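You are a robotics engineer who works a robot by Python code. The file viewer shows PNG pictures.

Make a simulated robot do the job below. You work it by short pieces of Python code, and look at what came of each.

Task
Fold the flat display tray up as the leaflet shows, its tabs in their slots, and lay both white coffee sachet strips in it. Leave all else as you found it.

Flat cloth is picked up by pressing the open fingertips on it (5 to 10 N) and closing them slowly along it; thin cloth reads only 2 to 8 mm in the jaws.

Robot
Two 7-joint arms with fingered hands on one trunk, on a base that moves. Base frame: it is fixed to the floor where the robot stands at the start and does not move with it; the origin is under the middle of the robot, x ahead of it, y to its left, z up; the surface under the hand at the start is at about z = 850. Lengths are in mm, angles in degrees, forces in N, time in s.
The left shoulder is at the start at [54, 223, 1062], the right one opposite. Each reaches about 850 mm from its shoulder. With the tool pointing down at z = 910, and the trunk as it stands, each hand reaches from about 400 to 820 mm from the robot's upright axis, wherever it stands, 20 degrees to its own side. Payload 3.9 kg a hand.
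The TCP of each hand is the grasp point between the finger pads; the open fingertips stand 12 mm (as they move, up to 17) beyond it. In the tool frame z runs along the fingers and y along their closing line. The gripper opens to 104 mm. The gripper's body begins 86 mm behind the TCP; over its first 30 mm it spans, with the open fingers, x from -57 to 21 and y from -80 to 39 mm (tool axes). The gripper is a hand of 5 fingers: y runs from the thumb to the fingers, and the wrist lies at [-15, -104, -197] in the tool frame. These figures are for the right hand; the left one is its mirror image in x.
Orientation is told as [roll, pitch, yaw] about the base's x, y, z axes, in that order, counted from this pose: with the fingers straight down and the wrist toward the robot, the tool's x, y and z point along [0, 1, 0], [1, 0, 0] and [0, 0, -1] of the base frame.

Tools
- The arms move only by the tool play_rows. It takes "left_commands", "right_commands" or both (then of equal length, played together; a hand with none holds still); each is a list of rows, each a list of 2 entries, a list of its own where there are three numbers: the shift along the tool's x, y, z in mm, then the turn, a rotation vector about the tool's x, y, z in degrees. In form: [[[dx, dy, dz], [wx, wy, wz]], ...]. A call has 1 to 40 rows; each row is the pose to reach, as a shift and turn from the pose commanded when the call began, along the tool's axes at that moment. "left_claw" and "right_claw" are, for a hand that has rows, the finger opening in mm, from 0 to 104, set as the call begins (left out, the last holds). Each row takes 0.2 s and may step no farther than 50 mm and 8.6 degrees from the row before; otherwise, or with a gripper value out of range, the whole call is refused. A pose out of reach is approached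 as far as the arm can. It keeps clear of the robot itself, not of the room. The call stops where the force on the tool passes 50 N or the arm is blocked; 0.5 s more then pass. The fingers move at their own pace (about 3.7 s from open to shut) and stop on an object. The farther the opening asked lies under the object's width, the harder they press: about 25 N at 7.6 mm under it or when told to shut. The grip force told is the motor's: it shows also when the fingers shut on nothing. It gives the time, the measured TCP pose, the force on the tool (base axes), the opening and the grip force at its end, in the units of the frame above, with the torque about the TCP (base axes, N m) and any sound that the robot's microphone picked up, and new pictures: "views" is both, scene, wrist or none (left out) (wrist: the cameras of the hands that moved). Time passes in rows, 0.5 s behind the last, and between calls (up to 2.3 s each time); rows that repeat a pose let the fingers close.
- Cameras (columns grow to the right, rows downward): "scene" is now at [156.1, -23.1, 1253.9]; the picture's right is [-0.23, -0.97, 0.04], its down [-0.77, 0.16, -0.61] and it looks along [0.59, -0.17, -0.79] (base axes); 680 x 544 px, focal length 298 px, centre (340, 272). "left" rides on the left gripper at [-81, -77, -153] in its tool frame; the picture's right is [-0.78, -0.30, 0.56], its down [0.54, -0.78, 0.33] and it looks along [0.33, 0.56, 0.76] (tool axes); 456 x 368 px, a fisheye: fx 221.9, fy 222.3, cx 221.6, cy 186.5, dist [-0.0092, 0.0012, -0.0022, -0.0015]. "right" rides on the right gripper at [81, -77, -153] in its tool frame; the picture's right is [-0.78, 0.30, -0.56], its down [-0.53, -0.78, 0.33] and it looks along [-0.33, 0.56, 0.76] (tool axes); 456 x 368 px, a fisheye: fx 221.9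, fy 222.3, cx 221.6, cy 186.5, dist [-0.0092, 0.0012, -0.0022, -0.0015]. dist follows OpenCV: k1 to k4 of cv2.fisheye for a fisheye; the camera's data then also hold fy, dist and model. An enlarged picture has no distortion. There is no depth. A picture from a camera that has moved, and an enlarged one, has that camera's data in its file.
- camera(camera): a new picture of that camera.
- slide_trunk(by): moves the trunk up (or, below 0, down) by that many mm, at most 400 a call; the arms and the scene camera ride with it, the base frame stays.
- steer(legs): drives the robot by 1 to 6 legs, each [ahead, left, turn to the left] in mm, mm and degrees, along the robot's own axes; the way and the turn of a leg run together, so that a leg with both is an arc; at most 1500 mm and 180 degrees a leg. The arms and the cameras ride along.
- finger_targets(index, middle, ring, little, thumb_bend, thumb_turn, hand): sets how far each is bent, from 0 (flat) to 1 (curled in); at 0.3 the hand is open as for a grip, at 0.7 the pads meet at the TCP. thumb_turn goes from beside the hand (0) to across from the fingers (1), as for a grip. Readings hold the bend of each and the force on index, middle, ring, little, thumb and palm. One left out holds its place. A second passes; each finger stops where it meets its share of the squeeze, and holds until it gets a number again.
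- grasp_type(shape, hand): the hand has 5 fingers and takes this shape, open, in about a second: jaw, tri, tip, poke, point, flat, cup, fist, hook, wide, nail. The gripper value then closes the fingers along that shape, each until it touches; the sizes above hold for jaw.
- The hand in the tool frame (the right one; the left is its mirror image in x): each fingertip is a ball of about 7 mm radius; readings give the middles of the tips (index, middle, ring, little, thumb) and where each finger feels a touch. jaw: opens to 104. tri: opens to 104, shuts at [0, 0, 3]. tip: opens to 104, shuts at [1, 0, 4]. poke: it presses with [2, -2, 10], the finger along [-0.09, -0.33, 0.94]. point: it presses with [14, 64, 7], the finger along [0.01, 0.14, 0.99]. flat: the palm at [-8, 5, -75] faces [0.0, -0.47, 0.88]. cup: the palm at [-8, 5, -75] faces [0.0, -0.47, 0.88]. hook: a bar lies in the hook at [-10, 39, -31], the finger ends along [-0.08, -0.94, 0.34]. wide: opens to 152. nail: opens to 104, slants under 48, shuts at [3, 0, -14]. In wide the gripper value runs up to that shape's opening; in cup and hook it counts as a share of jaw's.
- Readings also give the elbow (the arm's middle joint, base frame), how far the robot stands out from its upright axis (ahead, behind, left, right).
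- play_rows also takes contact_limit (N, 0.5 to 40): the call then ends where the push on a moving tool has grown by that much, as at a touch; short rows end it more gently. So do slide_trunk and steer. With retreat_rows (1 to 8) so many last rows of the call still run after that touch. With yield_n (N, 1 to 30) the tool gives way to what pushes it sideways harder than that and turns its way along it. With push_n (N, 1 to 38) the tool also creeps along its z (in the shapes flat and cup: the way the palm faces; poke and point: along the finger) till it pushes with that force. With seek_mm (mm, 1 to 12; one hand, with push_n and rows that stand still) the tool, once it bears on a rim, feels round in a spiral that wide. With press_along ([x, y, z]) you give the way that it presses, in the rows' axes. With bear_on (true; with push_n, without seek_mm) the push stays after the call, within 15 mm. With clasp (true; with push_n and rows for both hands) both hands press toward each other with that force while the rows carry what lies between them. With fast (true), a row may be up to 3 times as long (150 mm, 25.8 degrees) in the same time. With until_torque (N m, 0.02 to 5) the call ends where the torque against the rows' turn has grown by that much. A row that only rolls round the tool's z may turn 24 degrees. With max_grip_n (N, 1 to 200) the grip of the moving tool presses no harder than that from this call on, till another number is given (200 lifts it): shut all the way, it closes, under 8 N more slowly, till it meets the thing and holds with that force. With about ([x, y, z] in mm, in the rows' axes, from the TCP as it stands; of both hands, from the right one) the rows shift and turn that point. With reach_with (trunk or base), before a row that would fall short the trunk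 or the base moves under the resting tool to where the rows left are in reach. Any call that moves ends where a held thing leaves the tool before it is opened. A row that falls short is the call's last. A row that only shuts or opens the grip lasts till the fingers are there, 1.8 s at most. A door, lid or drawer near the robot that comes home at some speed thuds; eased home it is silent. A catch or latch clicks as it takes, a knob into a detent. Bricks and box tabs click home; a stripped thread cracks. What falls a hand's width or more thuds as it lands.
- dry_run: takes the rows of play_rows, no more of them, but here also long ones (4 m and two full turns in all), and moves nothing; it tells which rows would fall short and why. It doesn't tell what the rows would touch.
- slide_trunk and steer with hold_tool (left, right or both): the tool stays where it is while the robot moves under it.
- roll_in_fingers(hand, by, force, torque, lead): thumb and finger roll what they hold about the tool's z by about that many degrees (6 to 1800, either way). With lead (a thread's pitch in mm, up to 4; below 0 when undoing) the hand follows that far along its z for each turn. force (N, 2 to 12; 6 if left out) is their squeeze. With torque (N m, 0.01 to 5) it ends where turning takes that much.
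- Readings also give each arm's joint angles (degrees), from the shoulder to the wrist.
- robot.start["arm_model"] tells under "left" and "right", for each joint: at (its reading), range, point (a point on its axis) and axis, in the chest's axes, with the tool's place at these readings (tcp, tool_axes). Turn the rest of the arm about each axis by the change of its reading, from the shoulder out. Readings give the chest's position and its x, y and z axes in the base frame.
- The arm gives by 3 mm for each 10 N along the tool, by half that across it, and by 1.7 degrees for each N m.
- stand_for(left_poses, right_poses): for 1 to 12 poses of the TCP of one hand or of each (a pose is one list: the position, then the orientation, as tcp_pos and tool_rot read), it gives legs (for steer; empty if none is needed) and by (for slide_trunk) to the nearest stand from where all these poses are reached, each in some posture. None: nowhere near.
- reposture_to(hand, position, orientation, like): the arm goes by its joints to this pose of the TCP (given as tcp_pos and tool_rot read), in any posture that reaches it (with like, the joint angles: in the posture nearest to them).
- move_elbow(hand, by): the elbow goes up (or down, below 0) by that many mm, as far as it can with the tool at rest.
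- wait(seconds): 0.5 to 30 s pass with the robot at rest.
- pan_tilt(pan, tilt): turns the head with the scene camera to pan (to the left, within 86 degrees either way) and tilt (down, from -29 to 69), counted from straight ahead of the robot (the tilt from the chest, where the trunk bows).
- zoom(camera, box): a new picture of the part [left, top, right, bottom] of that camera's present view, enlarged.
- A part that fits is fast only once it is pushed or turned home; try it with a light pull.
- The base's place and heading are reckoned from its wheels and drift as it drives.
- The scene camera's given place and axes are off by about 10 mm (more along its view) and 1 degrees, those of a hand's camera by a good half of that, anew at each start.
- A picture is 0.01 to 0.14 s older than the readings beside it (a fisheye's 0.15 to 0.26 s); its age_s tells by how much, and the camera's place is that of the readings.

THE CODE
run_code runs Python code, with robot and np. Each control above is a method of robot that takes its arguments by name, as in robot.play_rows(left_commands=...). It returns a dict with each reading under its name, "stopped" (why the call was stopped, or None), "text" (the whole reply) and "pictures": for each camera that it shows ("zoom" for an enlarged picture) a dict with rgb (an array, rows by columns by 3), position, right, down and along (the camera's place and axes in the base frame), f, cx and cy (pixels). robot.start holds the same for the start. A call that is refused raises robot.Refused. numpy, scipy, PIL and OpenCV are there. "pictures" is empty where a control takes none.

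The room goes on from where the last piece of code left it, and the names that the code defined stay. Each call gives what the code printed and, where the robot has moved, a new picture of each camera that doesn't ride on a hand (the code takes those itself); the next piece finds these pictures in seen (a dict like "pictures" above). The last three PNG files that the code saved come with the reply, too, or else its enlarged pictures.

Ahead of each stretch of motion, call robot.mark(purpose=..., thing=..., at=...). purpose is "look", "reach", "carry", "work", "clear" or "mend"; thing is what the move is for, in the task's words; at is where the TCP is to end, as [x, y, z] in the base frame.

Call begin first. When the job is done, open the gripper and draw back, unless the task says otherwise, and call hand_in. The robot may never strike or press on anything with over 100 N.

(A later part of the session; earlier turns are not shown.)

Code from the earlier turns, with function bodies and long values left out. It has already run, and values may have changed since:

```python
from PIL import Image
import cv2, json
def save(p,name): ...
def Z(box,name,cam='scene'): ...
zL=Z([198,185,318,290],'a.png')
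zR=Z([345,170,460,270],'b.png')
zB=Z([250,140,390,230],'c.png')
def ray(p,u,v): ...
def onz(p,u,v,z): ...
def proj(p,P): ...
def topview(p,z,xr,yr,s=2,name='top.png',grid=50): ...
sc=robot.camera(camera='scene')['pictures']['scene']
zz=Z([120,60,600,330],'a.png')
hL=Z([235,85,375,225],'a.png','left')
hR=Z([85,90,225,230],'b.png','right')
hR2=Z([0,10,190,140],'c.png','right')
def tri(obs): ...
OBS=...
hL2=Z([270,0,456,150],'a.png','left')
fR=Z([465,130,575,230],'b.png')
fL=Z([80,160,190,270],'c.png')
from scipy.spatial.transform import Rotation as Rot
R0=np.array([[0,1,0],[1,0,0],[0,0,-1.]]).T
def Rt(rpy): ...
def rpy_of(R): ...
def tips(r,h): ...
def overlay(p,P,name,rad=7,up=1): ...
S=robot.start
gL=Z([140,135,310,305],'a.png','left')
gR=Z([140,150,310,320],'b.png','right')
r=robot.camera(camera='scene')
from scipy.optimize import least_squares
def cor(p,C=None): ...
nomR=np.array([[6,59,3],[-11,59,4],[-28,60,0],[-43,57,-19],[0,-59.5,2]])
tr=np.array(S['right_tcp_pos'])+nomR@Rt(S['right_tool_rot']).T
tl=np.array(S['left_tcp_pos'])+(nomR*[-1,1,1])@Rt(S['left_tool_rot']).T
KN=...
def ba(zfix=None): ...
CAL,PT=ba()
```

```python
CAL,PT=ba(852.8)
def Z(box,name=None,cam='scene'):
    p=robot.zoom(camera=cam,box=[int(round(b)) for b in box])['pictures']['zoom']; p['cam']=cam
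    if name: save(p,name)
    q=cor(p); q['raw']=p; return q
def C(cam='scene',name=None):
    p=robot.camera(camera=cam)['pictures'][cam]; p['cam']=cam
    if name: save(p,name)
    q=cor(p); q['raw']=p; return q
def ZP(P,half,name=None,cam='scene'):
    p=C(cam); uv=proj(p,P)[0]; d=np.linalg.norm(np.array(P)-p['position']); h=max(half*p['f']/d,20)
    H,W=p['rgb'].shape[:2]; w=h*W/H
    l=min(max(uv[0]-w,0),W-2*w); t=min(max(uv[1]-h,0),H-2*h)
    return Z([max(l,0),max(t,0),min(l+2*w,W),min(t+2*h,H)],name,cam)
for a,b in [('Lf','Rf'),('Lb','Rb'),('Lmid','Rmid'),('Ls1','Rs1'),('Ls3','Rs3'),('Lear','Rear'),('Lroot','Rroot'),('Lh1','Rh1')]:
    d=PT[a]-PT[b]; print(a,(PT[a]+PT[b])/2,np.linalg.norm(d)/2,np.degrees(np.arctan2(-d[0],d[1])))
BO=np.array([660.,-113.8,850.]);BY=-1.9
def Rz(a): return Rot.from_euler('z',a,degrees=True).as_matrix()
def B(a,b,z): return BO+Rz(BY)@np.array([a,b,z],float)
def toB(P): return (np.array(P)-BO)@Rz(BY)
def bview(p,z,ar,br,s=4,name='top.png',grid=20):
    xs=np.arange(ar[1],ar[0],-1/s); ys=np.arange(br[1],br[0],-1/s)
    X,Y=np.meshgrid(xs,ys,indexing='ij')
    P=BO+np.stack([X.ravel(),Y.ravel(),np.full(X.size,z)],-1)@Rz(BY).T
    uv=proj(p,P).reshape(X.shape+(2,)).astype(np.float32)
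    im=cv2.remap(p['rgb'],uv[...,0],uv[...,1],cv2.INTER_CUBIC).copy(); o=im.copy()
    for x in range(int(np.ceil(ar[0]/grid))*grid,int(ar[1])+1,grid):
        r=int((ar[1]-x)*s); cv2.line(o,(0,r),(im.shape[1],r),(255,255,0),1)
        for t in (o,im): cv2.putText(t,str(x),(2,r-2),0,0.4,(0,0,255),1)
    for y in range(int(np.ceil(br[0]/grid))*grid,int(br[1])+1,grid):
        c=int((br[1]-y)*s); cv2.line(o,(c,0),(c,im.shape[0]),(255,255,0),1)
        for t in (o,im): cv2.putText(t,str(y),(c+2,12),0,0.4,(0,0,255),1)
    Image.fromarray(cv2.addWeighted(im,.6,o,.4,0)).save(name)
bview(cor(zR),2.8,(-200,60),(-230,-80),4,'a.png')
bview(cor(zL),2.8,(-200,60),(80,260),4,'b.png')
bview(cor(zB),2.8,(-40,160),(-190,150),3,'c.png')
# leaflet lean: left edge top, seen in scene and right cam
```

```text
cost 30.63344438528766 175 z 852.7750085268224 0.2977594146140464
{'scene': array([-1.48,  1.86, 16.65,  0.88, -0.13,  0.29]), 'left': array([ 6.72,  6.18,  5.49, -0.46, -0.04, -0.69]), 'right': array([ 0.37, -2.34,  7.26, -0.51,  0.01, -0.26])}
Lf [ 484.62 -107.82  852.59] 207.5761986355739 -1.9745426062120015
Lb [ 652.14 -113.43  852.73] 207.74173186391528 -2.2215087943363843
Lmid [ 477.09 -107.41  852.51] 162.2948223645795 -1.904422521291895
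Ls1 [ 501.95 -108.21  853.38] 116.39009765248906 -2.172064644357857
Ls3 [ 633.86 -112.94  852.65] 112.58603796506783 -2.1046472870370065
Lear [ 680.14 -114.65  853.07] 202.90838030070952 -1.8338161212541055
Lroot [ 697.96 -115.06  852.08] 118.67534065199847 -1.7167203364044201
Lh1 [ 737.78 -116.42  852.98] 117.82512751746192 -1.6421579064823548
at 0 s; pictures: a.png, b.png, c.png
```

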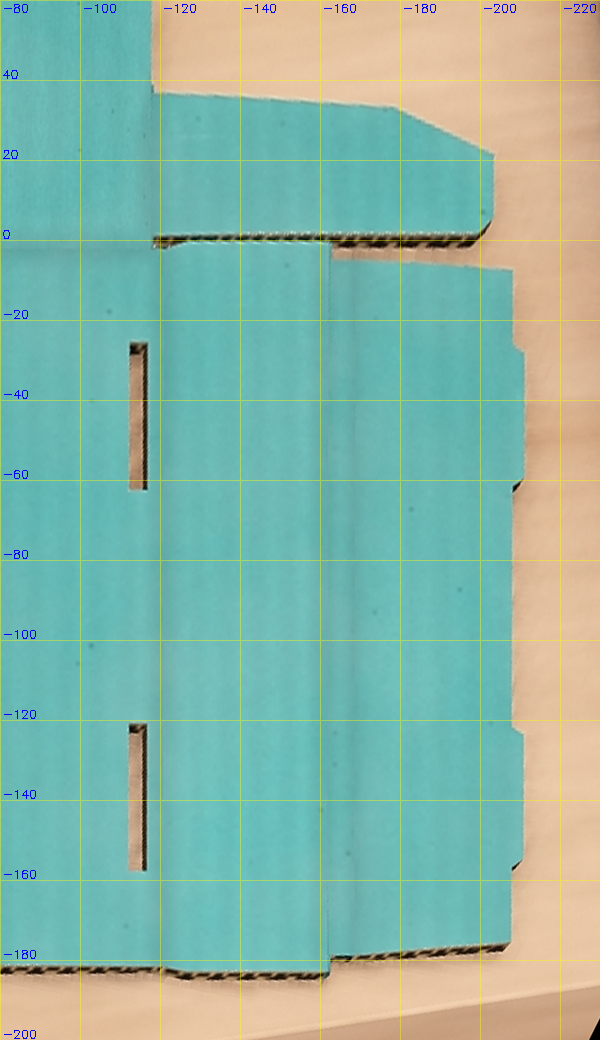

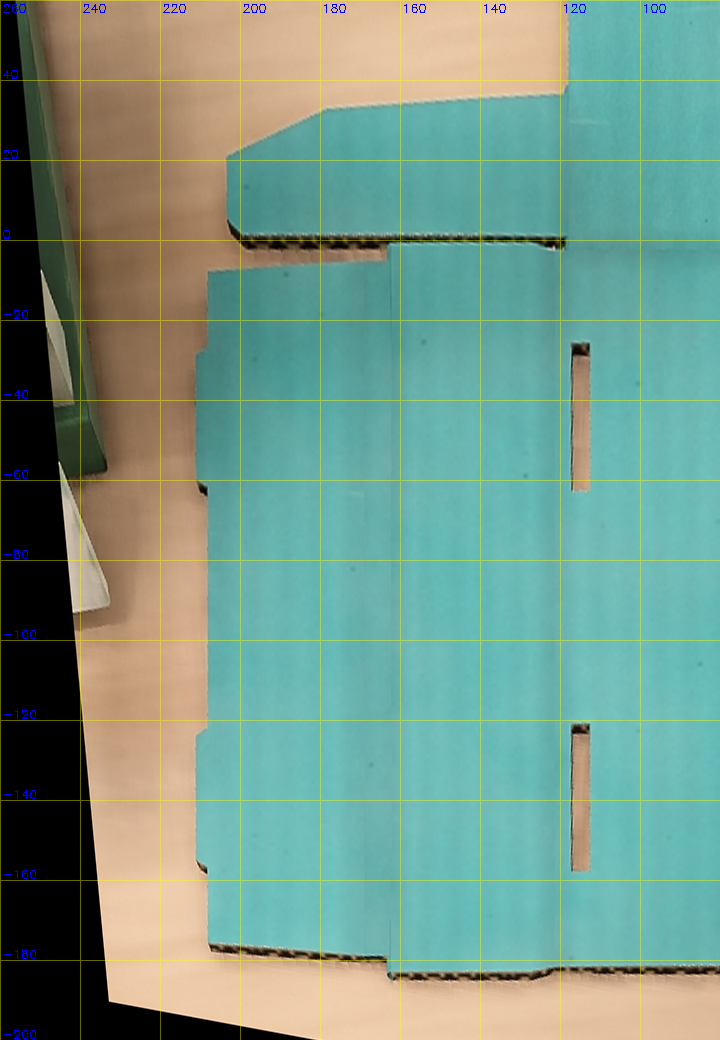

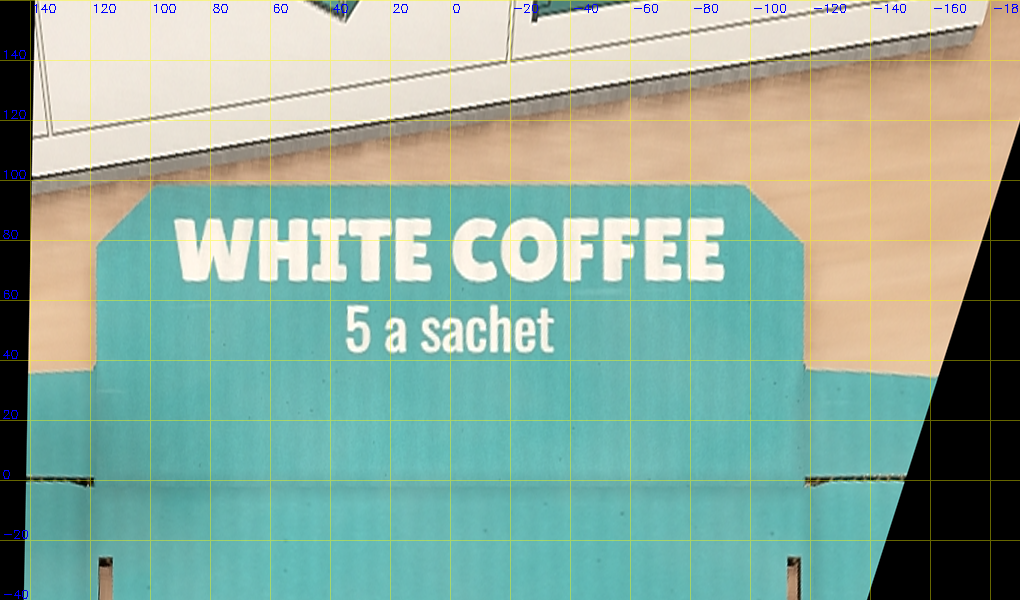

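```python
np.set_printoptions(precision=1,suppress=True,linewidth=160)
zA=Z([140,0,390,190])
# leaflet corners in zA: bottom-left (166,507), bottom-right (656,418), top-left (9,20)
bl=onz(zA,166,507,854);br=onz(zA,656,418,854);e=(br-bl)/np.linalg.norm(br-bl)
o,d=ray(zA,9,20);tlf=o+d*((bl-o)@e)/(d@e);print('leaflet',bl,br,tlf,np.degrees(np.arctan2(np.linalg.norm((tlf-bl)[:2]),(tlf-bl)[2])))
cg=cor(gL);cf=cor(fL)
for n,a,b in [('white top',(278,101),(616,340)),('white bot',(303,121),(653,418)),('red top',(245,190),(455,440)),('green corner',(282,84),(657,356))]:
    P,er=tri([(cg,a),(cf,b)]);print(n,P,toB(P),np.round(er,1))
zN=Z([100,180,240,330],'a.png')
AM=robot.start['arm_model']
def fk(h,q,r=None):
    m=AM[h];r=r or LAST
    P=np.array(m['tcp'],float);R=np.array(m['tool_axes'],float).T;el=np.array(m['point'][3],float);wr=np.array(m['point'][5],float)
    for j in range(6,-1,-1):
        ax=np.array(m['axis'][j]);ax=ax/np.linalg.norm(ax);c=np.array(m['point'][j])
        Q=Rot.from_rotvec(ax*np.radians(q[j]-m['at'][j])).as_matrix()
        P=c+Q@(P-c);R=Q@R
        if j<3: el=c+Q@(el-c)
        if j<5: wr=c+Q@(wr-c)
    CA=np.array(r['chest axes']).T;CP=np.array(r['chest position'])
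    return CP+CA@P,CA@R,CP+CA@el,CP+CA@wr
LAST=S
def ik(h,P,R,q0=None,r=None):
    m=AM[h];lo,hi=np.array(m['range']).T
    q0=np.array(q0 if q0 is not None else LAST[h+'_joint angles'],float);q0=np.clip(q0,lo+.5,hi-.5)
    def res(q):
        p,Rr,_,_=fk(h,q,r);return np.r_[p-P,np.degrees(Rot.from_matrix(Rr@R.T).as_rotvec())*3,0.01*(q-q0)]
    s=least_squares(res,q0,bounds=(lo,hi));return s.x,np.linalg.norm(s.fun[:6])
for h,P,o in [('left',(530,-60,865),(0,0,-70)),('left',(510,70,850),(0,0,-92)),('left',(570,0,875),(0,0,-92)),('left',(570,-50,940),(0,0,-92)),('left',(660,-100,940),(0,0,-2)),('left',(660,70,880),(0,0,-20)),
 ('right',(735,-200,850),(0,0,0)),('right',(610,-200,920),(0,0,0)),('right',(510,-295,850),(0,0,88)),('right',(565,-230,875),(0,0,88)),('right',(565,-180,940),(0,0,88)),('right',(650,-450,880),(0,0,6)),('right',(850,-430,880),(0,0,6))]:
    q,er=ik(h,np.array(P,float),Rt(o));print(h,P,o,q,round(er,1),fk(h,q)[2:])
```

```text
leaflet [749.5 123.7 854. ] [ 803.1 -295.2  854. ] [ 910.9  144.3 1112.7] 32.17352771129939
white top [573.4 119.4 893.4] [-94.3 230.2  43.4] [0.2 0.2]
white bot [571.4 118.7 858. ] [-96.2 229.4   8. ] [0.5 0.5]
red top [523.  158.3 905.8] [-145.9  267.4   55.8] [0. 0.]
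green corner [617.6 123.6 845.7] [-50.2 235.8  -4.3] [0.5 0.5]
left (530, -60, 865) (0, 0, -70) [ 76.6  13.  -57.6  85.7  69.9 -76.7  -8.5] 0.0 (array([356.4, 280.6, 950.4]), array([ 508.4,   43.3, 1062.2]))
left (510, 70, 850) (0, 0, -92) [ 67.6  25.4 -43.7  88.8  84.3 -90.5 -41.6] 0.0 (array([319.1, 351.1, 918.4]), array([ 528.7,  173.9, 1047.2]))
left (570, 0, 875) (0, 0, -92) [ 77.9  10.7 -46.4  66.6  80.9 -89.6 -46.5] 0.0 (array([361.4, 270. , 959.6]), array([ 588.7,  103.9, 1072.2]))
left (570, -50, 940) (0, 0, -92) [ 86.2   2.8 -45.7  59.6  80.6 -92.  -42.3] 0.0 (array([ 376.3,  224.9, 1004.8]), array([ 588.7,   53.9, 1137.2]))
left (660, -100, 940) (0, 0, -2) [ 97.7  -9.9 -68.5  47.6  45.1 -81.9  51.3] 0.0 (array([ 372.7,  148.5, 1063.6]), array([ 556.2,  -81.4, 1137.2]))
left (660, 70, 880) (0, 0, -20) [ 84.   20.6 -61.8  75.   53.  -74.7  27.4] 0.0 (array([358.1, 322.1, 991.7]), array([ 567. ,  119.8, 1077.2]))
right (735, -200, 850) (0, 0, 0) [-66.  147.   57.9  72.5  78.3 -35.5  52.4] 38.5 (array([ 329.9, -387.1, 1126.6]), array([ 584.2, -246.6, 1040.3]))
right (610, -200, 920) (0, 0, 0) [-42.8 147.   42.5  94.9  86.6 -43.4  62.9] 0.0 (array([ 283.3, -390. , 1225.9]), array([ 505.6, -215.1, 1117.2]))
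right (510, -295, 850) (0, 0, 88) [-61.8 123.3  57.6  82.3 140.6 -65.  -80. ] 0.0 (array([ 239.7, -487.3, 1116.6]), array([ 521.4, -399.9, 1047.2]))
right (565, -230, 875) (0, 0, 88) [-66.  136.1  64.8  71.4 141.4 -66.7 -75.1] 0.0 (array([ 295.1, -437.2, 1119.3]), array([ 576.4, -334.9, 1072.2]))
right (565, -180, 940) (0, 0, 88) [-61.1 140.4  68.7  72.4 140.4 -69.3 -65.6] 0.0 (array([ 303.9, -417.1, 1146.3]), array([ 576.4, -284.9, 1137.2]))
right (650, -450, 880) (0, 0, 6) [-55.6 128.1  44.9  63.9 118.4 -39.2  -5. ] 0.0 (array([ 251.6, -471.8, 1141.6]), array([ 547.7, -475.9, 1077.2]))
right (850, -430, 880) (0, 0, 6) [-66.  147.   38.8  40.4 138.7 -21.1 -13. ] 90.6 (array([ 328.9, -390.8, 1121.2]), array([ 622.2, -428.5, 1055.2]))
at 0 s; pictures: a.png
```

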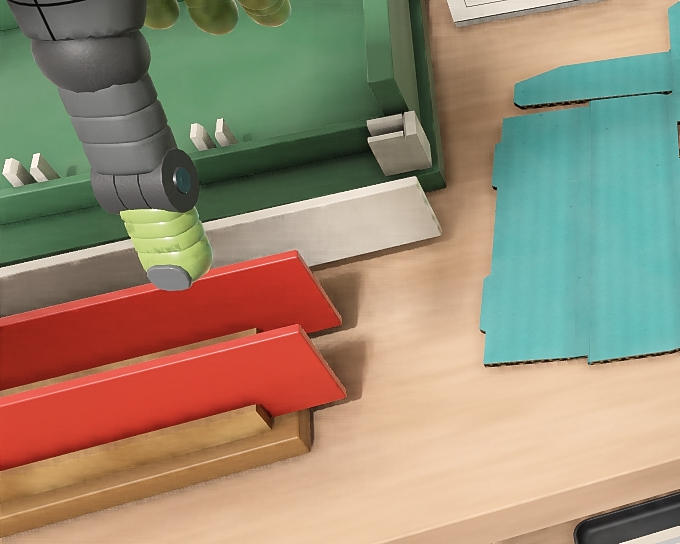

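```python
from scipy.spatial.transform import Slerp
from scipy.interpolate import PchipInterpolator
CMD={h:(np.array(S[h+'_tcp_pos'],float),Rt(S[h+'_tool_rot'])) for h in ('left','right')}
LAST=dict(S)
def meas(h,r=None):
    r=r or LAST; return np.array(r[h+'_tcp_pos'],float),Rt(r[h+'_tool_rot'])
def ang(Ra,Rb): return np.degrees(Rot.from_matrix(Ra.T@Rb).magnitude())
def path(h,wps,n=None,step=35,astep=7,ease=True):
    Ps=np.array([CMD[h][0]]+[np.array(w[0],float) for w in wps]);Rs=[CMD[h][1]]+[w[1] for w in wps]
    d=[max(np.linalg.norm(Ps[i+1]-Ps[i])/step,ang(Rs[i],Rs[i+1])/astep,1e-3) for i in range(len(wps))]
    t=np.r_[0,np.cumsum(d)]
    if n is None: n=int(np.ceil(t[-1]+(1 if ease else 0)-1e-6))
    w=np.ones(n)
    if ease and n>2: w[0]=w[-1]=.5
    s=np.minimum(np.cumsum(w)/w.sum()*t[-1],t[-1])
    return list(zip(PchipInterpolator(t,Ps)(s),Slerp(t,Rot.from_matrix(np.array(Rs)))(s).as_matrix()))
def rows(h,poses):
    P0,Rr=CMD[h]
    return [[[round(float(v),2) for v in Rr.T@(P-P0)],[round(float(v),2) for v in np.degrees(Rot.from_matrix(Rr.T@R).as_rotvec())]] for P,R in poses]
def show(r,hs=('left','right')):
    print('t',r.get('t'),'stopped',r['stopped'],{k:v for k,v in r.items() if k not in S and 'mean' not in k})
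    for h in hs:
        P,R=meas(h,r)
        print(h,'B',toB(P),'rot',r[h+'_tool_rot'],'err',P-CMD[h][0],'F',r[h+'_wrist_force'],'gap',r[h+'_finger_gap'],'ff',r[h+'_finger forces'])
def upd(r,reset=()):
    LAST.update(r)
    for h in reset: CMD[h]=meas(h,r)
    return r
def play(left=None,right=None,quiet=False,**kw):
    a={};hs=[]
    for h,ps in (('left',left),('right',right)):
        if ps is not None: a[h+'_commands']=rows(h,ps);hs.append(h)
    r=robot.play_rows(**a,**kw);LAST.update(r)
    for h,ps in (('left',left),('right',right)):
        if ps is None: continue
        if r['stopped'] or 'push_n' in kw or 'yield_n' in kw or np.linalg.norm(meas(h)[0]-ps[-1][0])>8: CMD[h]=meas(h)
        else: CMD[h]=(np.array(ps[-1][0],float),ps[-1][1])
    if not quiet: show(r)
    return r
def dry(left=None,right=None):
    a={h+'_commands':rows(h,ps) for h,ps in (('left',left),('right',right)) if ps is not None}
    print(robot.dry_run(**a)['text'])
def mark(p,t,at): robot.mark(purpose=p,thing=t,at=[float(round(v,1)) for v in at])
RL=Rt([0,0,-100])
pl=path('left',[(B(-140,110,110),Rt([0,0,-65])),(B(-128,55,32),RL)]);print(len(pl));dry(left=pl)
pr=path('right',[(B(80,-85,50),Rt([0,0,BY])),(B(80,-85,0),Rt([0,0,BY]))]);dry(right=pr)
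q,er=ik('right',B(60,-90,90),Rt([0,0,BY]),q0=[85,20,-60,70,50,-70,40]);print(q,er,fk('right',q)[2:])
for P,o in [((735,-200,850),(0,0,0)),((510,-295,850),(0,0,88)),((565,-180,940),(0,0,88)),((650,-450,880),(0,0,6)),((850,-430,880),(0,0,6))]:
    q2,er=ik('right',np.array(P,float),Rt(o),q0=q);print(P,q2,er)
```

```text
16
every row is in reach
left fingertips at the last pose, as now bent (base frame): [[516.0, -109.0, 881.0], [533.0, -113.0, 880.0], [549.0, -117.0, 884.0], [565.0, -116.0, 903.0], [542.0, 5.0, 882.0]]
right hand would fall short: row 7, 8, 9, 10, 11, 12 (row 7: joint 1, 2 at its end (1 is at the shoulder); short by 11.0 mm and 0.0 degrees; another posture of the arm reaches the last pose; with reach_with the robot looks for a place from which the rows are in reach)
right fingertips at the last pose, as now bent (base frame): [[796.0, -197.0, 849.0], [796.0, -214.0, 848.0], [796.0, -231.0, 852.0], [793.0, -246.0, 871.0], [679.0, -199.0, 850.0]]
[ 92.5  25.2 -60.4  60.7  51.7 -78.4  31. ] 0.0010643054672168388 (array([ 356.2, -346.5, 1038.9]), array([ 612.1, -217.3, 1137.2]))
(735, -200, 850) [ 85.3  22.8 -62.2  54.8  49.5 -67.5  28.7] 0.000513227715944976
(510, -295, 850) [ 64.3  50.4 -37.2  82.3  98.9 -95.  -62.9] 0.004873537967963495
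(565, -180, 940) [ 81.5  31.9 -41.3  72.4  93.  -99.5 -50.6] 0.003799008047103712
(650, -450, 880) [ 79.4  53.4 -50.9  63.9  70.3 -68.2  -2.3] 0.002640611099285708
(850, -430, 880) [ 95.2  20.7 -54.    7.3  68.4 -40.6 -24.3] 68.28514761230127
at 0 s; pictures: scene
```

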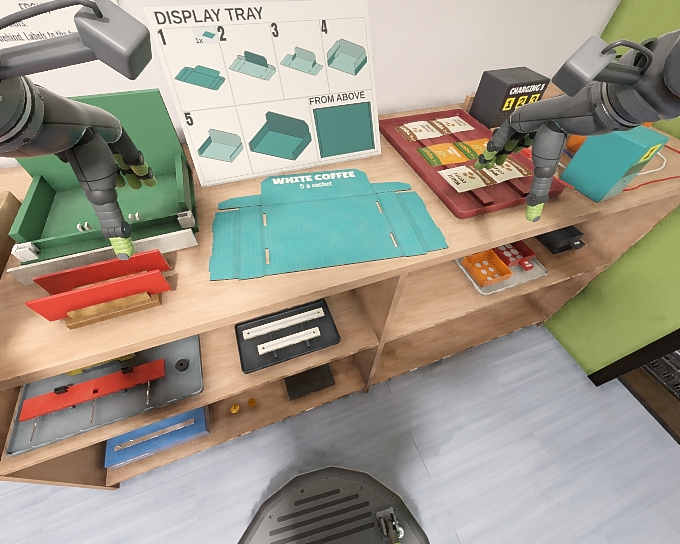

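```python
RH=Rt([0,0,BY])
P=B(-10,-95,140)
q,er=ik('right',P,RH,q0=[90,30,-58,75,55,-85,35])
mark('reach','display tray header',P)
r=upd(robot.reposture_to(hand='right',position=P.tolist(),orientation=[0,0,BY],like=q.tolist()),['right']);print(r['text'])
r=upd(robot.grasp_type(shape='nail',hand='right'));print(r['right_fingertips'],r['right_bend'])
mark('reach','display tray',B(70,-85,50))
pl=path('left',[(B(-140,110,110),Rt([0,0,-65])),(B(-128,55,28),RL)])
pr=path('right',[(B(70,-85,50),RH)],n=len(pl))
r=play(left=pl,right=pr,left_claw=70,right_claw=44);print(r['text'])
print(toB(tips(r,'left')),toB(tips(r,'right')))
p1=ZP(B(70,-85,70),55);overlay(p1,tips(r,'right'),'a.png')
p2=ZP(B(70,-85,70),55,cam='left');overlay(p2,tips(r,'right'),'b.png',up=2)
p3=ZP(B(70,-85,65),50,cam='right');overlay(p3,tips(r,'right'),'c.png',up=2)
```

```text
t: 4.3
left_tcp_pos: [466.3, 130.0, 1019.3]
left_tool_rot: [0.0, 0.2, 0.1]
left_wrist_force: [0.1, 0.6, -0.5]
left_torque: [0.01, 0.01, -0.01]
left_finger_gap: 103.9
left_grasp_force: 0.0
left_shape: jaw
left_bend: [0.3, 0.3, 0.3, 0.3, 0.3, 0.97]
left_finger forces: [0.1, 0.0, 0.1, 0.1, 0.1, 0.1]
left_fingertips: [[-6.2, 58.3, 3.2], [10.6, 58.8, 3.7], [28.3, 60.5, 0.1], [42.2, 57.6, -19.8], [0.5, -58.6, 2.2]]
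left_joint angles: [93.5, 34.2, -51.3, 119.4, 63.8, -114.9, 67.4]
left_elbow: [332.4, 393.9, 1049.3]
right_tcp_pos: [646.6, -207.9, 988.9]
right_tool_rot: [0.1, 0.3, -1.9]
right_wrist_force: [0.5, -0.1, -0.4]
right_torque: [0.06, 0.03, 0.03]
right_finger_gap: 103.9
right_grasp_force: 0.1
right_shape: jaw
right_bend: [0.3, 0.3, 0.3, 0.3, 0.3, 0.97]
right_finger forces: [0.0, 0.0, 0.0, 0.0, 0.1, 0.0]
right_fingertips: [[6.6, 57.9, 2.7], [-11.5, 59.5, 4.8], [-27.8, 59.2, -0.2], [-43.0, 57.3, -19.0], [-0.5, -59.7, 2.4]]
right_joint angles: [91.9, 33.1, -54.6, 81.8, 53.1, -92.3, 38.2]
right_elbow: [334.9, -386.7, 1040.3]
trunk travel left (down, up): [-185.0, 206.0]
robot x, y, heading: [-2.0, 1.5, 0.1]
stands out: [723.0, 419.0, 471.0, 469.0]
chest position: [16.0, -0.8, 1067.4]
chest axes: [[0.9881, 0.0001, -0.1536], [0.0, 1.0, 0.0002], [0.1536, -0.0002, 0.9881]]
head pan, tilt: [-13.6, 43.6]
[[1.6, 58.2, 3.3], [-8.5, -2.7, -45.5], [-25.2, -7.1, -51.3], [-36.9, -8.5, -56.7], [-0.5, -59.7, 2.4]] [0.31, 0.92, 0.93, 0.93, 0.3, 0.97]
t 9.6 stopped None {"left joints allow a turn about the tool's z of": [50.0, -190.0], "right joints allow a turn about the tool's z of": [60.0, -50.0]}
left B [-129.1   56.2   28.3] rot [-0.1, -0.2, -99.8] err [-1.1  1.3  0.3] F [-0.4, 0.1, 0.0] gap 71.3 ff [0.0, 0.0, 0.0, 0.0, 0.0, 0.1]
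right B [ 69.9 -86.5  50.8] rot [-0.1, -0.1, -1.8] err [-0.1 -1.5  0.8] F [-0.4, 0.0, 0.2] gap 44.5 ff [0.0, 0.1, 0.0, 0.0, 0.0, 0.1]
t: 9.6
left_tcp_pos: [532.8, -53.3, 878.3]
left_tool_rot: [-0.1, -0.2, -99.8]
left_wrist_force: [-0.4, 0.1, 0.0]
left_torque: [0.03, -0.02, -0.01]
left_finger_gap: 71.3
left_grasp_force: 0.1
left_shape: jaw
left_bend: [0.43, 0.43, 0.43, 0.43, 0.42, 0.99]
left_finger forces: [0.0, 0.0, 0.0, 0.0, 0.0, 0.1]
left_fingertips: [[-6.4, 42.4, 4.5], [11.7, 42.1, 4.3], [26.9, 43.3, -0.3], [42.2, 45.4, -12.6], [-0.1, -43.0, 3.4]]
left_joint angles: [83.2, 10.0, -59.2, 70.5, 91.7, -83.7, -44.8]
left_elbow: [370.1, 263.4, 985.0]
right_tcp_pos: [727.0, -202.6, 900.8]
right_tool_rot: [-0.1, -0.1, -1.8]
right_wrist_force: [-0.4, 0.0, 0.2]
right_torque: [0.01, 0.01, 0.03]
right_finger_gap: 44.5
right_grasp_force: 0.0
right_shape: nail
right_bend: [0.62, 0.93, 0.95, 0.96, 0.4, 1.0]
right_finger forces: [0.0, 0.1, 0.0, 0.0, 0.0, 0.1]
right_fingertips: [[0.9, 28.8, -13.9], [-8.6, -3.2, -46.7], [-25.5, -7.9, -54.8], [-35.6, -7.7, -61.5], [0.2, -29.5, -14.8]]
right_joint angles: [87.9, 23.6, -57.4, 59.7, 47.2, -76.0, 30.4]
right_elbow: [355.1, -342.5, 1011.2]
left joints allow a turn about the tool's z of: [50.0, -190.0]
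right joints allow a turn about the tool's z of: [60.0, -50.0]
trunk travel left (down, up): [-185.0, 206.0]
robot x, y, heading: [-2.0, 1.5, 0.1]
stands out: [796.0, 419.0, 342.0, 419.0]
chest position: [17.9, -0.3, 1067.9]
chest axes: [[0.9878, 0.0001, -0.1556], [0.0, 1.0, 0.0008], [0.1556, -0.0007, 0.9878]]
head pan, tilt: [-13.6, 43.6]
[[-141.3   15.1   24. ]
 [-123.3   12.9   24.1]
 [-108.4    9.7   28.7]
 [ -93.5    5.5   41. ]
 [-123.3   98.8   24.8]] [[  98.7  -85.6   64.7]
 [  66.6  -95.1   97.5]
 [  62.  -111.9  105.6]
 [  62.2 -122.   112.3]
 [  40.4  -86.4   65.5]]
at 10 s; pictures: scene, a.png, b.png, c.png
```

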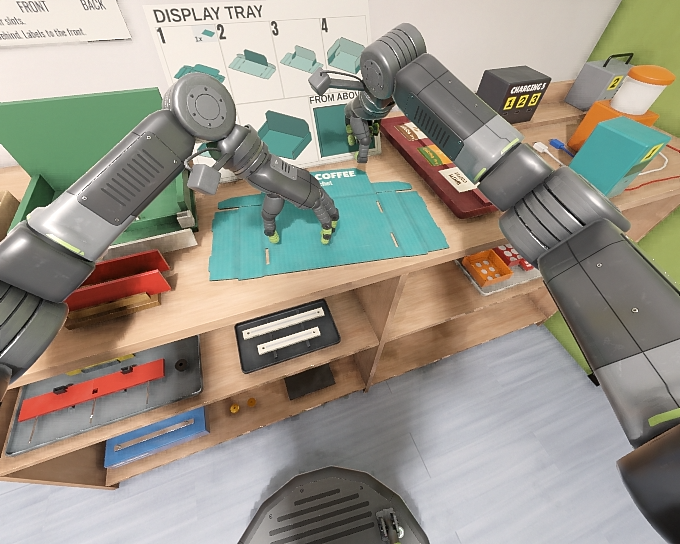

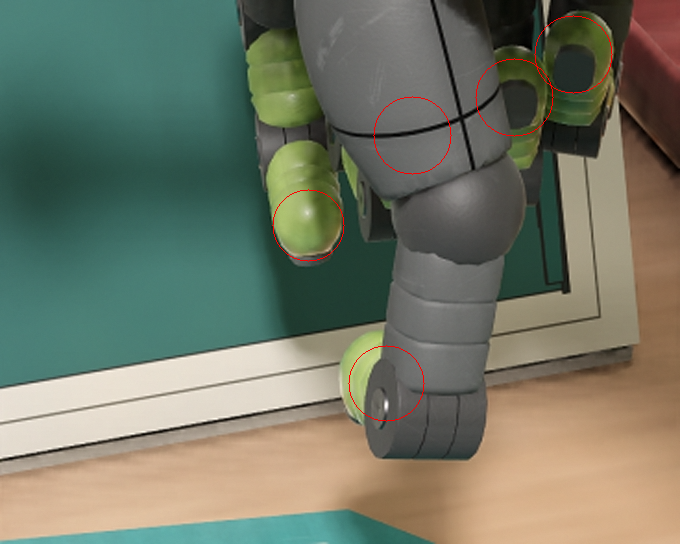

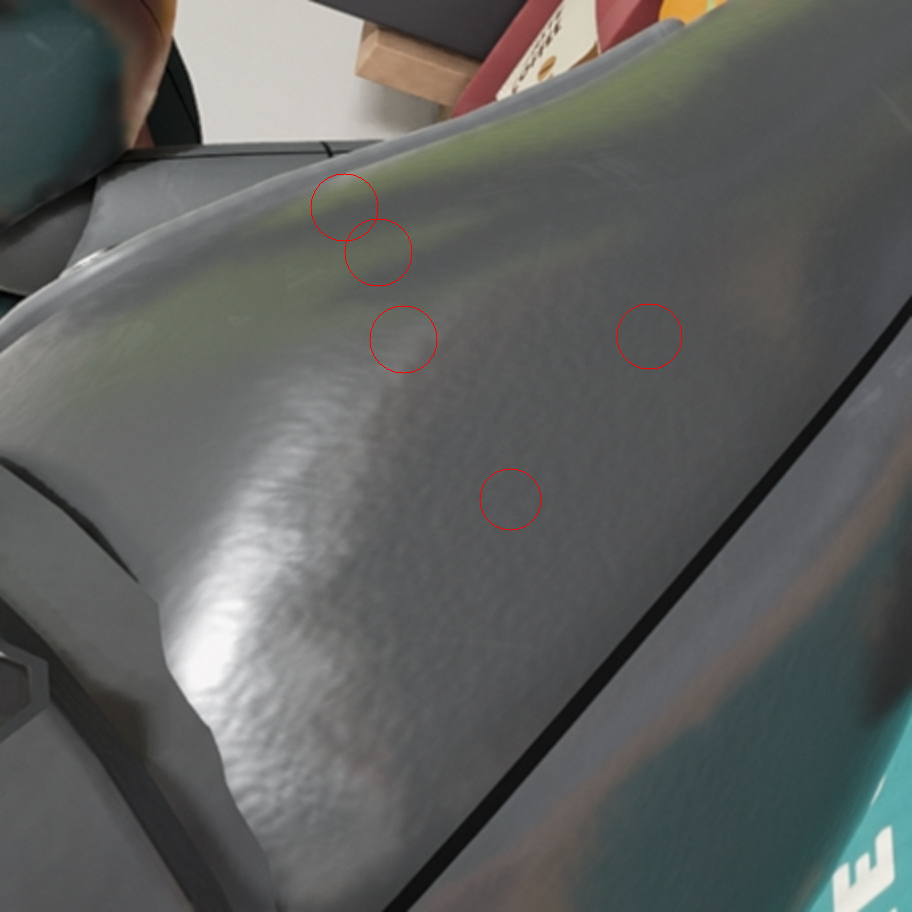

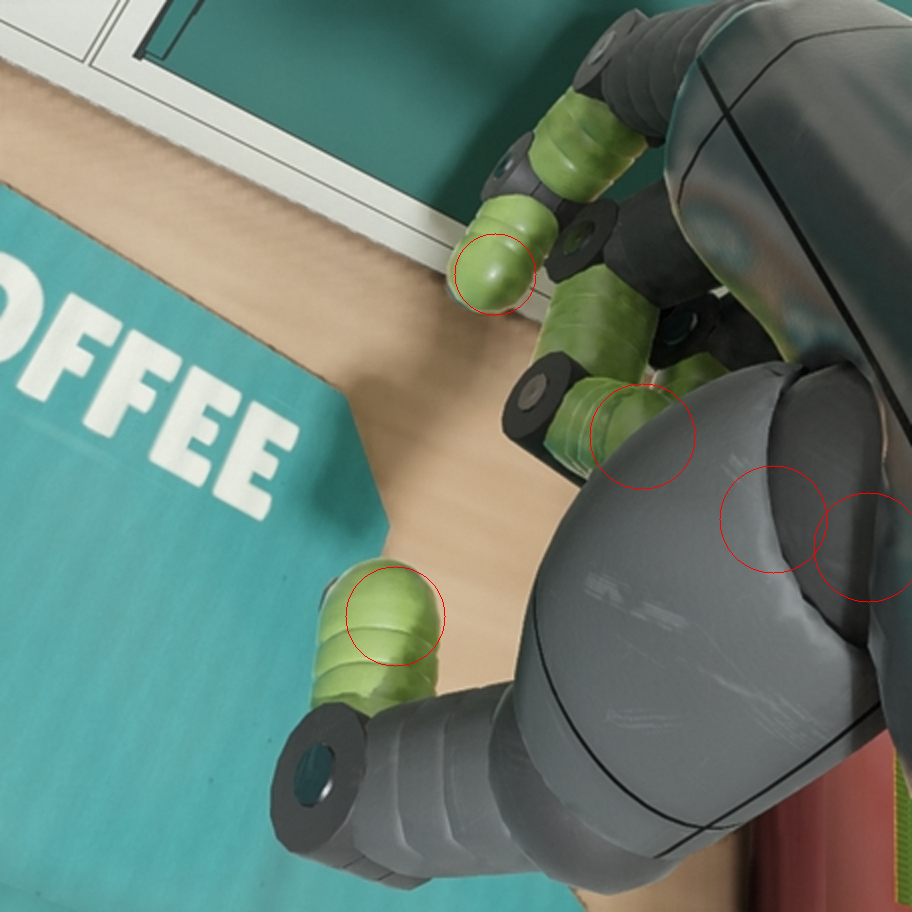

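```python
def toT(h,P,r=None):
    p,R=meas(h,r);return (np.array(P)-p)@R
for n,a,b in [('DIP',(262,152),(252.5,84)),('IP',(381,407),(157,386.5)),('ball',(308,221),(246,136)),('tball',(381,378),(191,309)),('midDIP',(365,202),(266,196))]:
    P,er=tri([(p1,a),(p3,b)]);print(n,toT('right',P),np.round(er,1))
def onplane(p,u,v,P0,n):
    o,d=ray(p,u,v);return o+d*((np.array(P0)-o)@n)/(d@n)
Pm,Rm=meas('right')
print('PIP',toT('right',onplane(p3,300,25,Pm+Rm@[11,0,0],Rm[:,0])))
mark('work','display tray (hold the floor down)',B(-128,55,14))
r=play(left=path('left',[(B(-128,55,8),RL)],n=4,ease=False),contact_limit=3)
print(r['text'])
print(toB(tips(r,'left')))
p4=ZP(tips(LAST,'right')[0],18,'a.png',cam='right')
p5=ZP(tips(LAST,'right')[0],18,'b.png')
```

```text
DIP [  7.9  43.4 -20.8] [1. 1.]
IP [  8.5 -52.8 -23.8] [1. 1.]
ball [  1.4  28.4 -14.7] [0.4 0.4]
tball [  2.1 -30.9 -16.3] [0.6 0.6]
midDIP [ -2.1   3.4 -30.8] [0.9 0.9]
PIP [ 11.   56.3 -41.7]
t 11.2 stopped stopped in row 4 (left hand): the force on the tool changed by as much as was asked; the commanded pose now lies on the row's line, as far along as the tool got {'left_touch': [None, [9.5, 41.9, 12.2], None, None, None], "left joints allow a turn about the tool's z of": [50.0, -200.0], 'stopped in row 4 (left hand)': "the force on the tool changed by as much as was asked; the commanded pose now lies on the row's line, as far along as the tool got"}
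left B [-129.7   57.2   14.6] rot [-0.1, -0.3, -99.8] err [0. 0. 0.] F [0.0, 0.2, 1.6] gap 71.2 ff [0.0, 2.1, 0.0, 0.0, 0.0, 0.0]
right B [ 71.  -86.5  50.8] rot [-0.1, -0.1, -1.8] err [ 1.  -1.5  0.8] F [-0.1, 0.6, 0.4] gap 44.5 ff [0.0, 0.0, 0.0, 0.1, 0.0, 0.1]
t: 11.2
left_tcp_pos: [532.3, -52.3, 864.6]
left_tool_rot: [-0.1, -0.3, -99.8]
left_wrist_force: [0.0, 0.2, 1.6]
left_torque: [-0.11, -0.03, 0.01]
left_finger_gap: 71.2
left_grasp_force: 0.1
left_shape: jaw
left_bend: [0.43, 0.43, 0.43, 0.43, 0.42, 0.99]
left_finger forces: [0.0, 2.1, 0.0, 0.0, 0.0, 0.0]
left_fingertips: [[-6.4, 42.4, 4.5], [11.7, 42.1, 4.3], [26.9, 43.3, -0.3], [42.2, 45.4, -12.6], [-0.1, -43.0, 3.4]]
left_touch: [-, [9.5, 41.9, 12.2], -, -, -]
left_joint angles: [82.2, 10.7, -60.7, 70.7, 92.0, -81.9, -45.8]
left_elbow: [368.3, 269.7, 980.3]
right_tcp_pos: [728.1, -202.6, 900.8]
right_tool_rot: [-0.1, -0.1, -1.8]
right_wrist_force: [-0.1, 0.6, 0.4]
right_torque: [-0.02, 0.01, 0.01]
right_finger_gap: 44.5
right_grasp_force: 0.1
right_shape: nail
right_bend: [0.62, 0.93, 0.95, 0.96, 0.4, 1.0]
right_finger forces: [0.0, 0.0, 0.0, 0.1, 0.0, 0.1]
right_fingertips: [[0.9, 28.8, -13.9], [-8.6, -3.2, -46.7], [-25.5, -7.9, -54.8], [-35.6, -7.7, -61.5], [0.2, -29.5, -14.8]]
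right_joint angles: [87.8, 23.4, -57.5, 59.3, 47.2, -75.7, 30.3]
right_elbow: [357.8, -339.1, 1013.8]
left joints allow a turn about the tool's z of: [50.0, -200.0]
trunk travel left (down, up): [-185.0, 206.0]
robot x, y, heading: [-2.0, 1.5, 0.1]
stands out: [797.0, 419.0, 345.0, 417.0]
chest position: [17.2, -0.8, 1068.5]
chest axes: [[0.988, 0.0001, -0.1544], [0.0, 1.0, 0.0006], [0.1544, -0.0006, 0.988]]
head pan, tilt: [-13.6, 43.6]
stopped in row 4 (left hand): the force on the tool changed by as much as was asked; the commanded pose now lies on the row's line, as far along as the tool got
[[-141.8   16.1   10.3]
 [-123.9   13.9   10.5]
 [-109.    10.6   15.1]
 [ -94.1    6.5   27.4]
 [-123.9   99.8   11. ]]
at 11 s; pictures: scene, a.png, b.png
```

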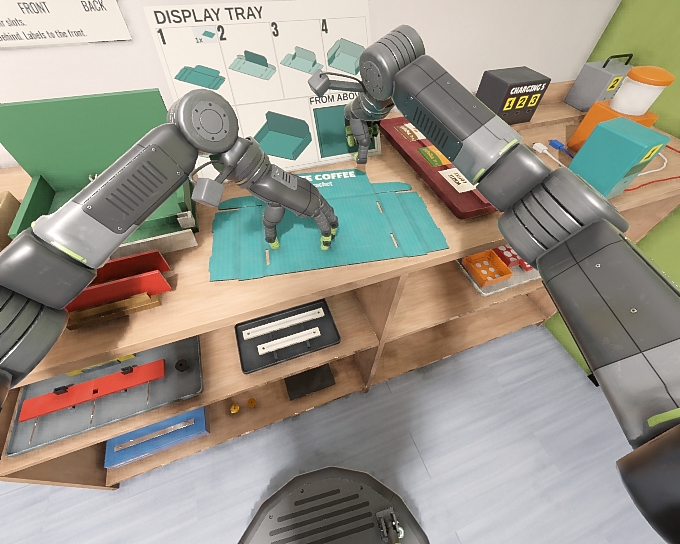

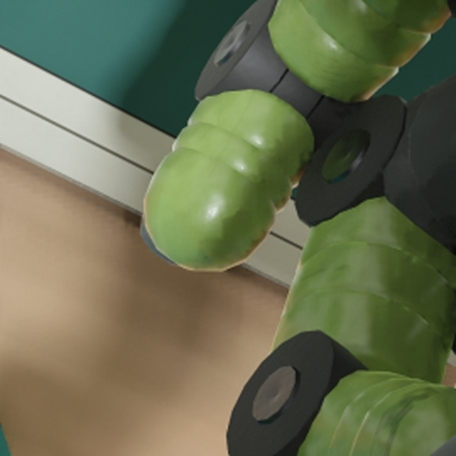

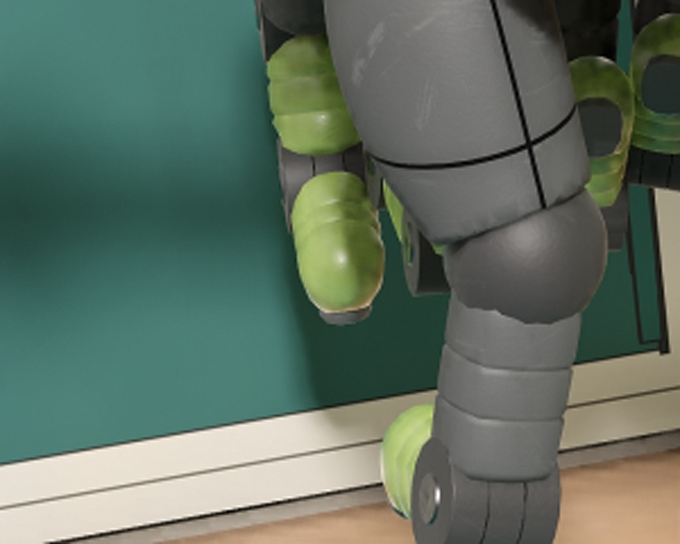

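```python
P,er=tri([(p5,(345,320)),(p4,(156,251))]);print('nail',toT('right',P),er)
print('corner by right cam',toB(onz(p3,345/2,392/2,852.8)),toB(onz(p3,391/2,526/2,852.8)))
def show(r,hs=('left','right')):
    print('t',r.get('t'),'stopped',r['stopped'],{k:v for k,v in r.items() if k not in S and 'allow' not in k and 'stopped' not in k})
    for h in hs:
        P,R=meas(h,r)
        print(' ',h,'B',toB(P),'rot',r[h+'_tool_rot'],'err',P-CMD[h][0],'F',r[h+'_wrist_force'],'gap',r[h+'_finger_gap'],'ff',r[h+'_finger forces'],'idx',toB(tips(r,h)[0]),'th',toB(tips(r,h)[4]))
r=play(left=[CMD['left']]*4,push_n=12,bear_on=True)
def at(h,i,P,R,off=None):
    o=np.array(off if off is not None else LAST[h+'_fingertips'][i]);return (np.array(P)-R@o,R)
RH7=Rt([0,7,BY])
w=[at('right',0,B(106.5,-89,17),RH7)]
mark('reach','display tray header',w[-1][0])
r=play(right=path('right',w,step=20))
r=play(right=path('right',[at('right',0,B(106.5,-89,5),RH7)],n=5,ease=False),contact_limit=2)
p4=ZP(tips(LAST,'right')[0],30,'a.png',cam='right')
p5=ZP(tips(LAST,'right')[0],40,'b.png')
```

```text
nail [ 2.2 26.7 -5.8] [1.2573212979711317, 1.2573212979710888]
corner by right cam [ 96.3 -95.7   2.8] [  75.7 -116.4    2.8]
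t 12.3 stopped None {'left_mean force': [-0.38, 0.56, 8.98], 'left_still pressing with': 12, 'left_touch': [[-9.4, 44.5, 12.1], [9.2, 42.1, 12.9], None, None, [-4.1, -48.4, 11.2]], 'right_mean force': [0.01, -0.27, -0.06]}
  left B [-129.2   55.3   14.2] rot [0.2, -0.2, -100.1] err [0. 0. 0.] F [-1.4, 0.4, 11.9] gap 70.6 ff [1.0, 7.0, 0.0, 0.0, 3.8, 0.0] idx [-141.6   14.3    9.8] th [-123.2   97.9   10.6]
  right B [ 70.5 -86.5  50.9] rot [-0.1, -0.1, -1.8] err [ 0.5 -1.5  0.9] F [0.5, 0.4, -0.5] gap 44.5 ff [0.0, 0.0, 0.0, 0.0, 0.0, 0.0] idx [ 99.3 -85.5  64.8] th [ 41.  -86.3  65.6]
t 13.6 stopped None {'left_still pressing with': 12, 'left_touch': [None, [8.4, 42.6, 12.4], None, None, [-4.6, -47.9, 11.1]]}
  left B [-129.2   55.5   14.2] rot [0.3, -0.2, -100.1] err [0.  0.2 0. ] F [-0.8, 1.4, 11.7] gap 68.7 ff [0.0, 10.0, 0.0, 0.1, 1.3, 0.1] idx [-141.6   14.5    9.8] th [-123.2   98.1   10.6]
  right B [ 76.2 -89.4   7.8] rot [-0.1, 6.8, -1.9] err [0.  0.5 1.1] F [0.1, 0.0, -0.4] gap 44.5 ff [0.0, 0.0, 0.0, 0.0, 0.0, 0.0] idx [106.4 -88.5  18.2] th [ 48.7 -89.2  26. ]
t 14.9 stopped None {'left_still pressing with': 12, 'left_touch': [None, [9.4, 42.4, 12.2], None, None, [-4.7, -46.4, 11.2]]}
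  left B [-129.1   55.7   14.4] rot [0.2, -0.5, -100.0] err [0.1 0.4 0.2] F [-1.1, 1.2, 11.1] gap 69.1 ff [0.0, 9.3, 0.0, 0.0, 2.3, 0.0] idx [-141.4   14.6   10.2] th [-122.4   96.3   10.7]
  right B [ 76.5 -91.1  -3.1] rot [0.0, 6.8, -1.9] err [ 0.2 -1.2  2.2] F [-0.1, 0.0, 0.0] gap 44.5 ff [0.3, 0.1, 0.0, 0.1, 0.0, 0.0] idx [106.7 -90.2   7.3] th [ 48.9 -90.9  15.1]
at 15 s; pictures: scene, a.png, b.png
```

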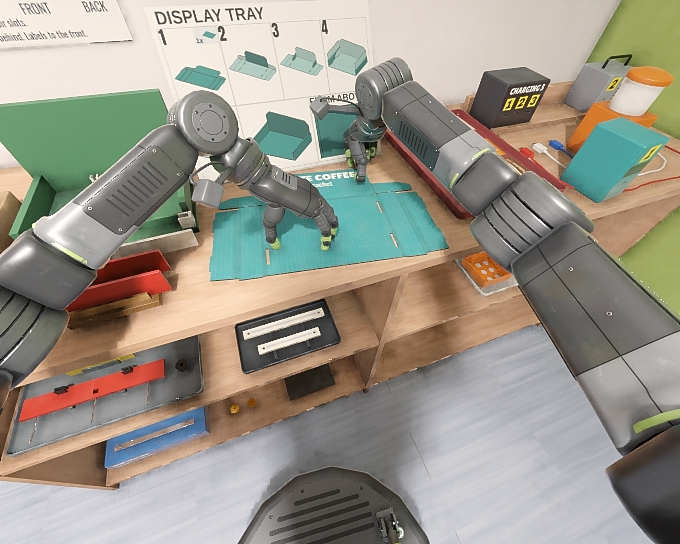

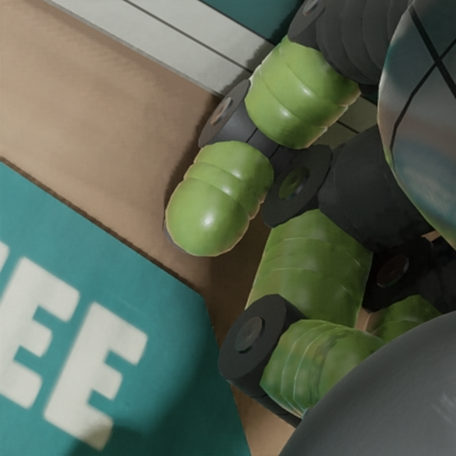

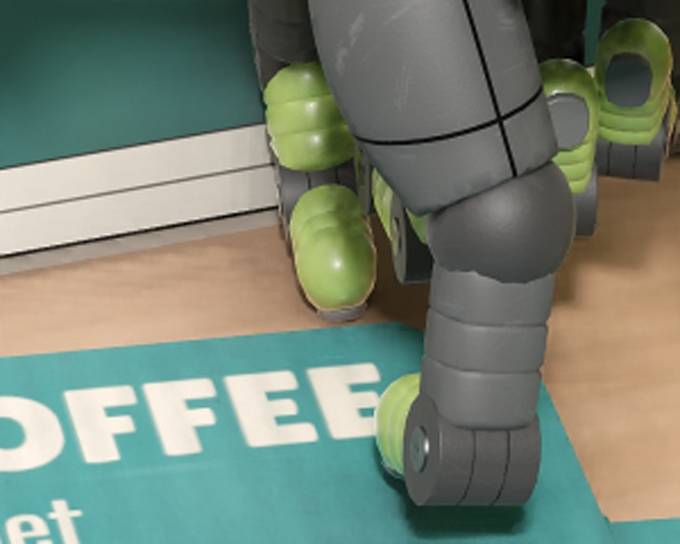

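```python
P,er=tri([(p5,(399,322)),(p4,(203,293))]);print('corner',toB(P),er,toB(onz(p4,203,293,852)),toB(onz(p5,399,322,852)))
def dn(h): return (CMD[h][1].T@np.array([0,0,-1.])).tolist()
def shift(h,d): return (CMD[h][0]+Rz(BY)@np.array(d,float),CMD[h][1])
mark('work','display tray header',shift('right',(-8,0,0))[0])
r=play(right=[CMD['right']]*2+[shift('right',(-k,0,0)) for k in (1.5,3,4.5,6,7,7,7)],push_n=2.5,press_along=dn('right'))
p4=ZP(tips(LAST,'right')[0],30,'a.png',cam='right')
p5=ZP(tips(LAST,'right')[0],40,'b.png')
```

```text
corner [ 97.  -96.4   2.5] [1.80340603676888, 1.8034060367688707] [ 96.6 -94.7   2. ] [ 99.4 -98.6   2. ]
t 17.1 stopped None {'left_mean force': [-0.22, -1.74, 11.69], 'left_still pressing with': 12, 'left_touch': [[-10.3, 43.1, 12.3], [7.5, 38.8, 12.2], None, None, [-4.1, -40.5, 11.1]], 'right_mean force': [2.64, 0.9, 3.96], 'right_touch': [[2.9, 27.3, -7.5], None, None, None, None]}
  left B [-130.3   56.    12.9] rot [0.1, 0.0, -99.9] err [-1.1  0.7 -1.3] F [-0.6, -1.7, 12.2] gap 61.9 ff [2.7, 2.3, 0.0, 0.1, 6.2, 0.0] idx [-141.9   17.1    9. ] th [-124.7   91.7    9.7]
  right B [ 69.4 -91.   -2.2] rot [-0.1, 6.6, -1.8] err [0. 0. 0.] F [2.3, -0.2, 4.8] gap 44.9 ff [5.3, 0.1, 0.0, 0.1, 0.0, 0.0] idx [100.8 -90.2   7.8] th [ 41.7 -90.8  15.9]
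at 17 s; pictures: scene, a.png, b.png
```

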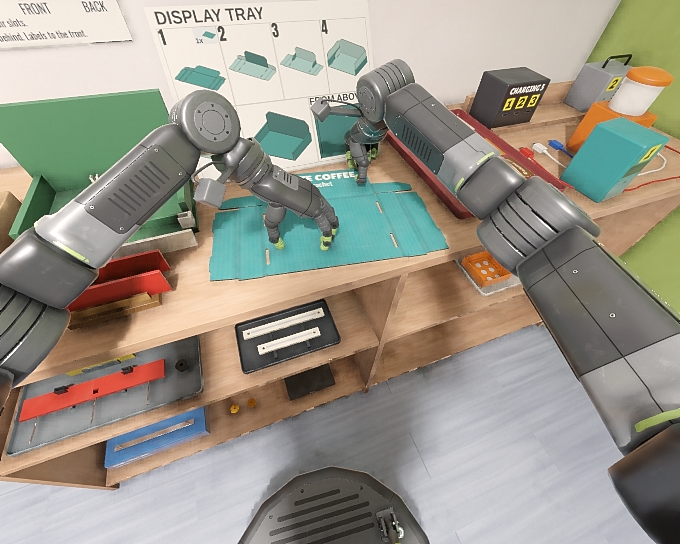

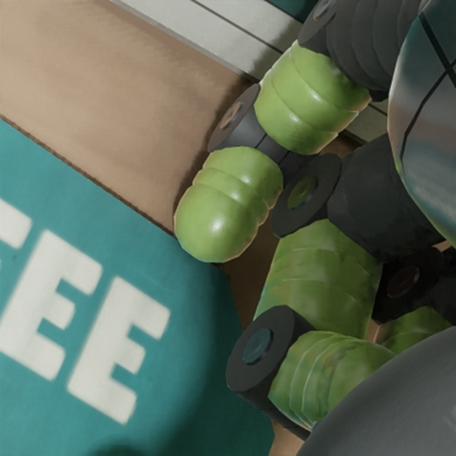

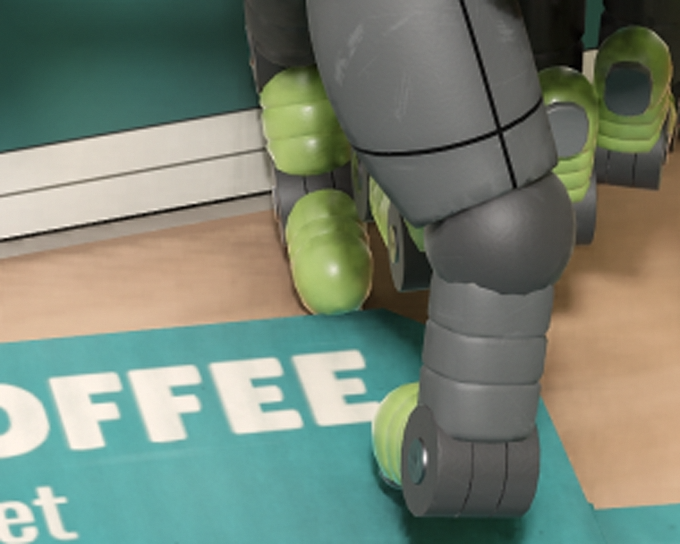

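```python
H0=(CMD['right'][0].copy(),CMD['right'][1].copy())
def harc(th,inn,Rr=None):
    t=np.radians(th);rad=99.5-inn
    return (H0[0]+Rz(BY)@np.array([rad*np.cos(t)-99.5,0,rad*np.sin(t)]),H0[1])
ps=[harc(0.2,1),harc(1,1.5),harc(3,1.7),harc(6,1.8),harc(10,1.8),harc(15,1.8),harc(20,1.8),harc(25,1.8),harc(28,1.8)]
mark('work','display tray header',ps[-1][0])
r=play(right=ps)
p4=ZP(tips(LAST,'right')[0],30,'a.png',cam='right')
p5=ZP(B(0,0,20),190,'b.png')
```

```text
t 20.2 stopped None {'left_still pressing with': 12, 'left_touch': [[-9.4, 43.3, 10.7], [9.2, 39.5, 11.1], None, None, [-4.4, -43.1, 10.3]]}
  left B [-130.3   55.6   13.6] rot [0.0, 0.0, -100.0] err [-1.1  0.3 -0.6] F [-0.8, -0.7, 13.1] gap 64.0 ff [4.5, 2.6, 0.0, 0.0, 5.6, 0.1] idx [-142.    16.8    9.7] th [-124.8   94.    10.5]
  right B [ 57.4 -89.9  42. ] rot [0.0, 6.7, -1.9] err [ 1.3  1.  -1.7] F [0.0, -0.3, 0.3] gap 43.9 ff [0.1, 0.1, 0.1, 0.0, 0.0, 0.0] idx [ 86.4 -88.9  52. ] th [ 29.8 -89.7  60.1]
at 20 s; pictures: scene, a.png, b.png
```

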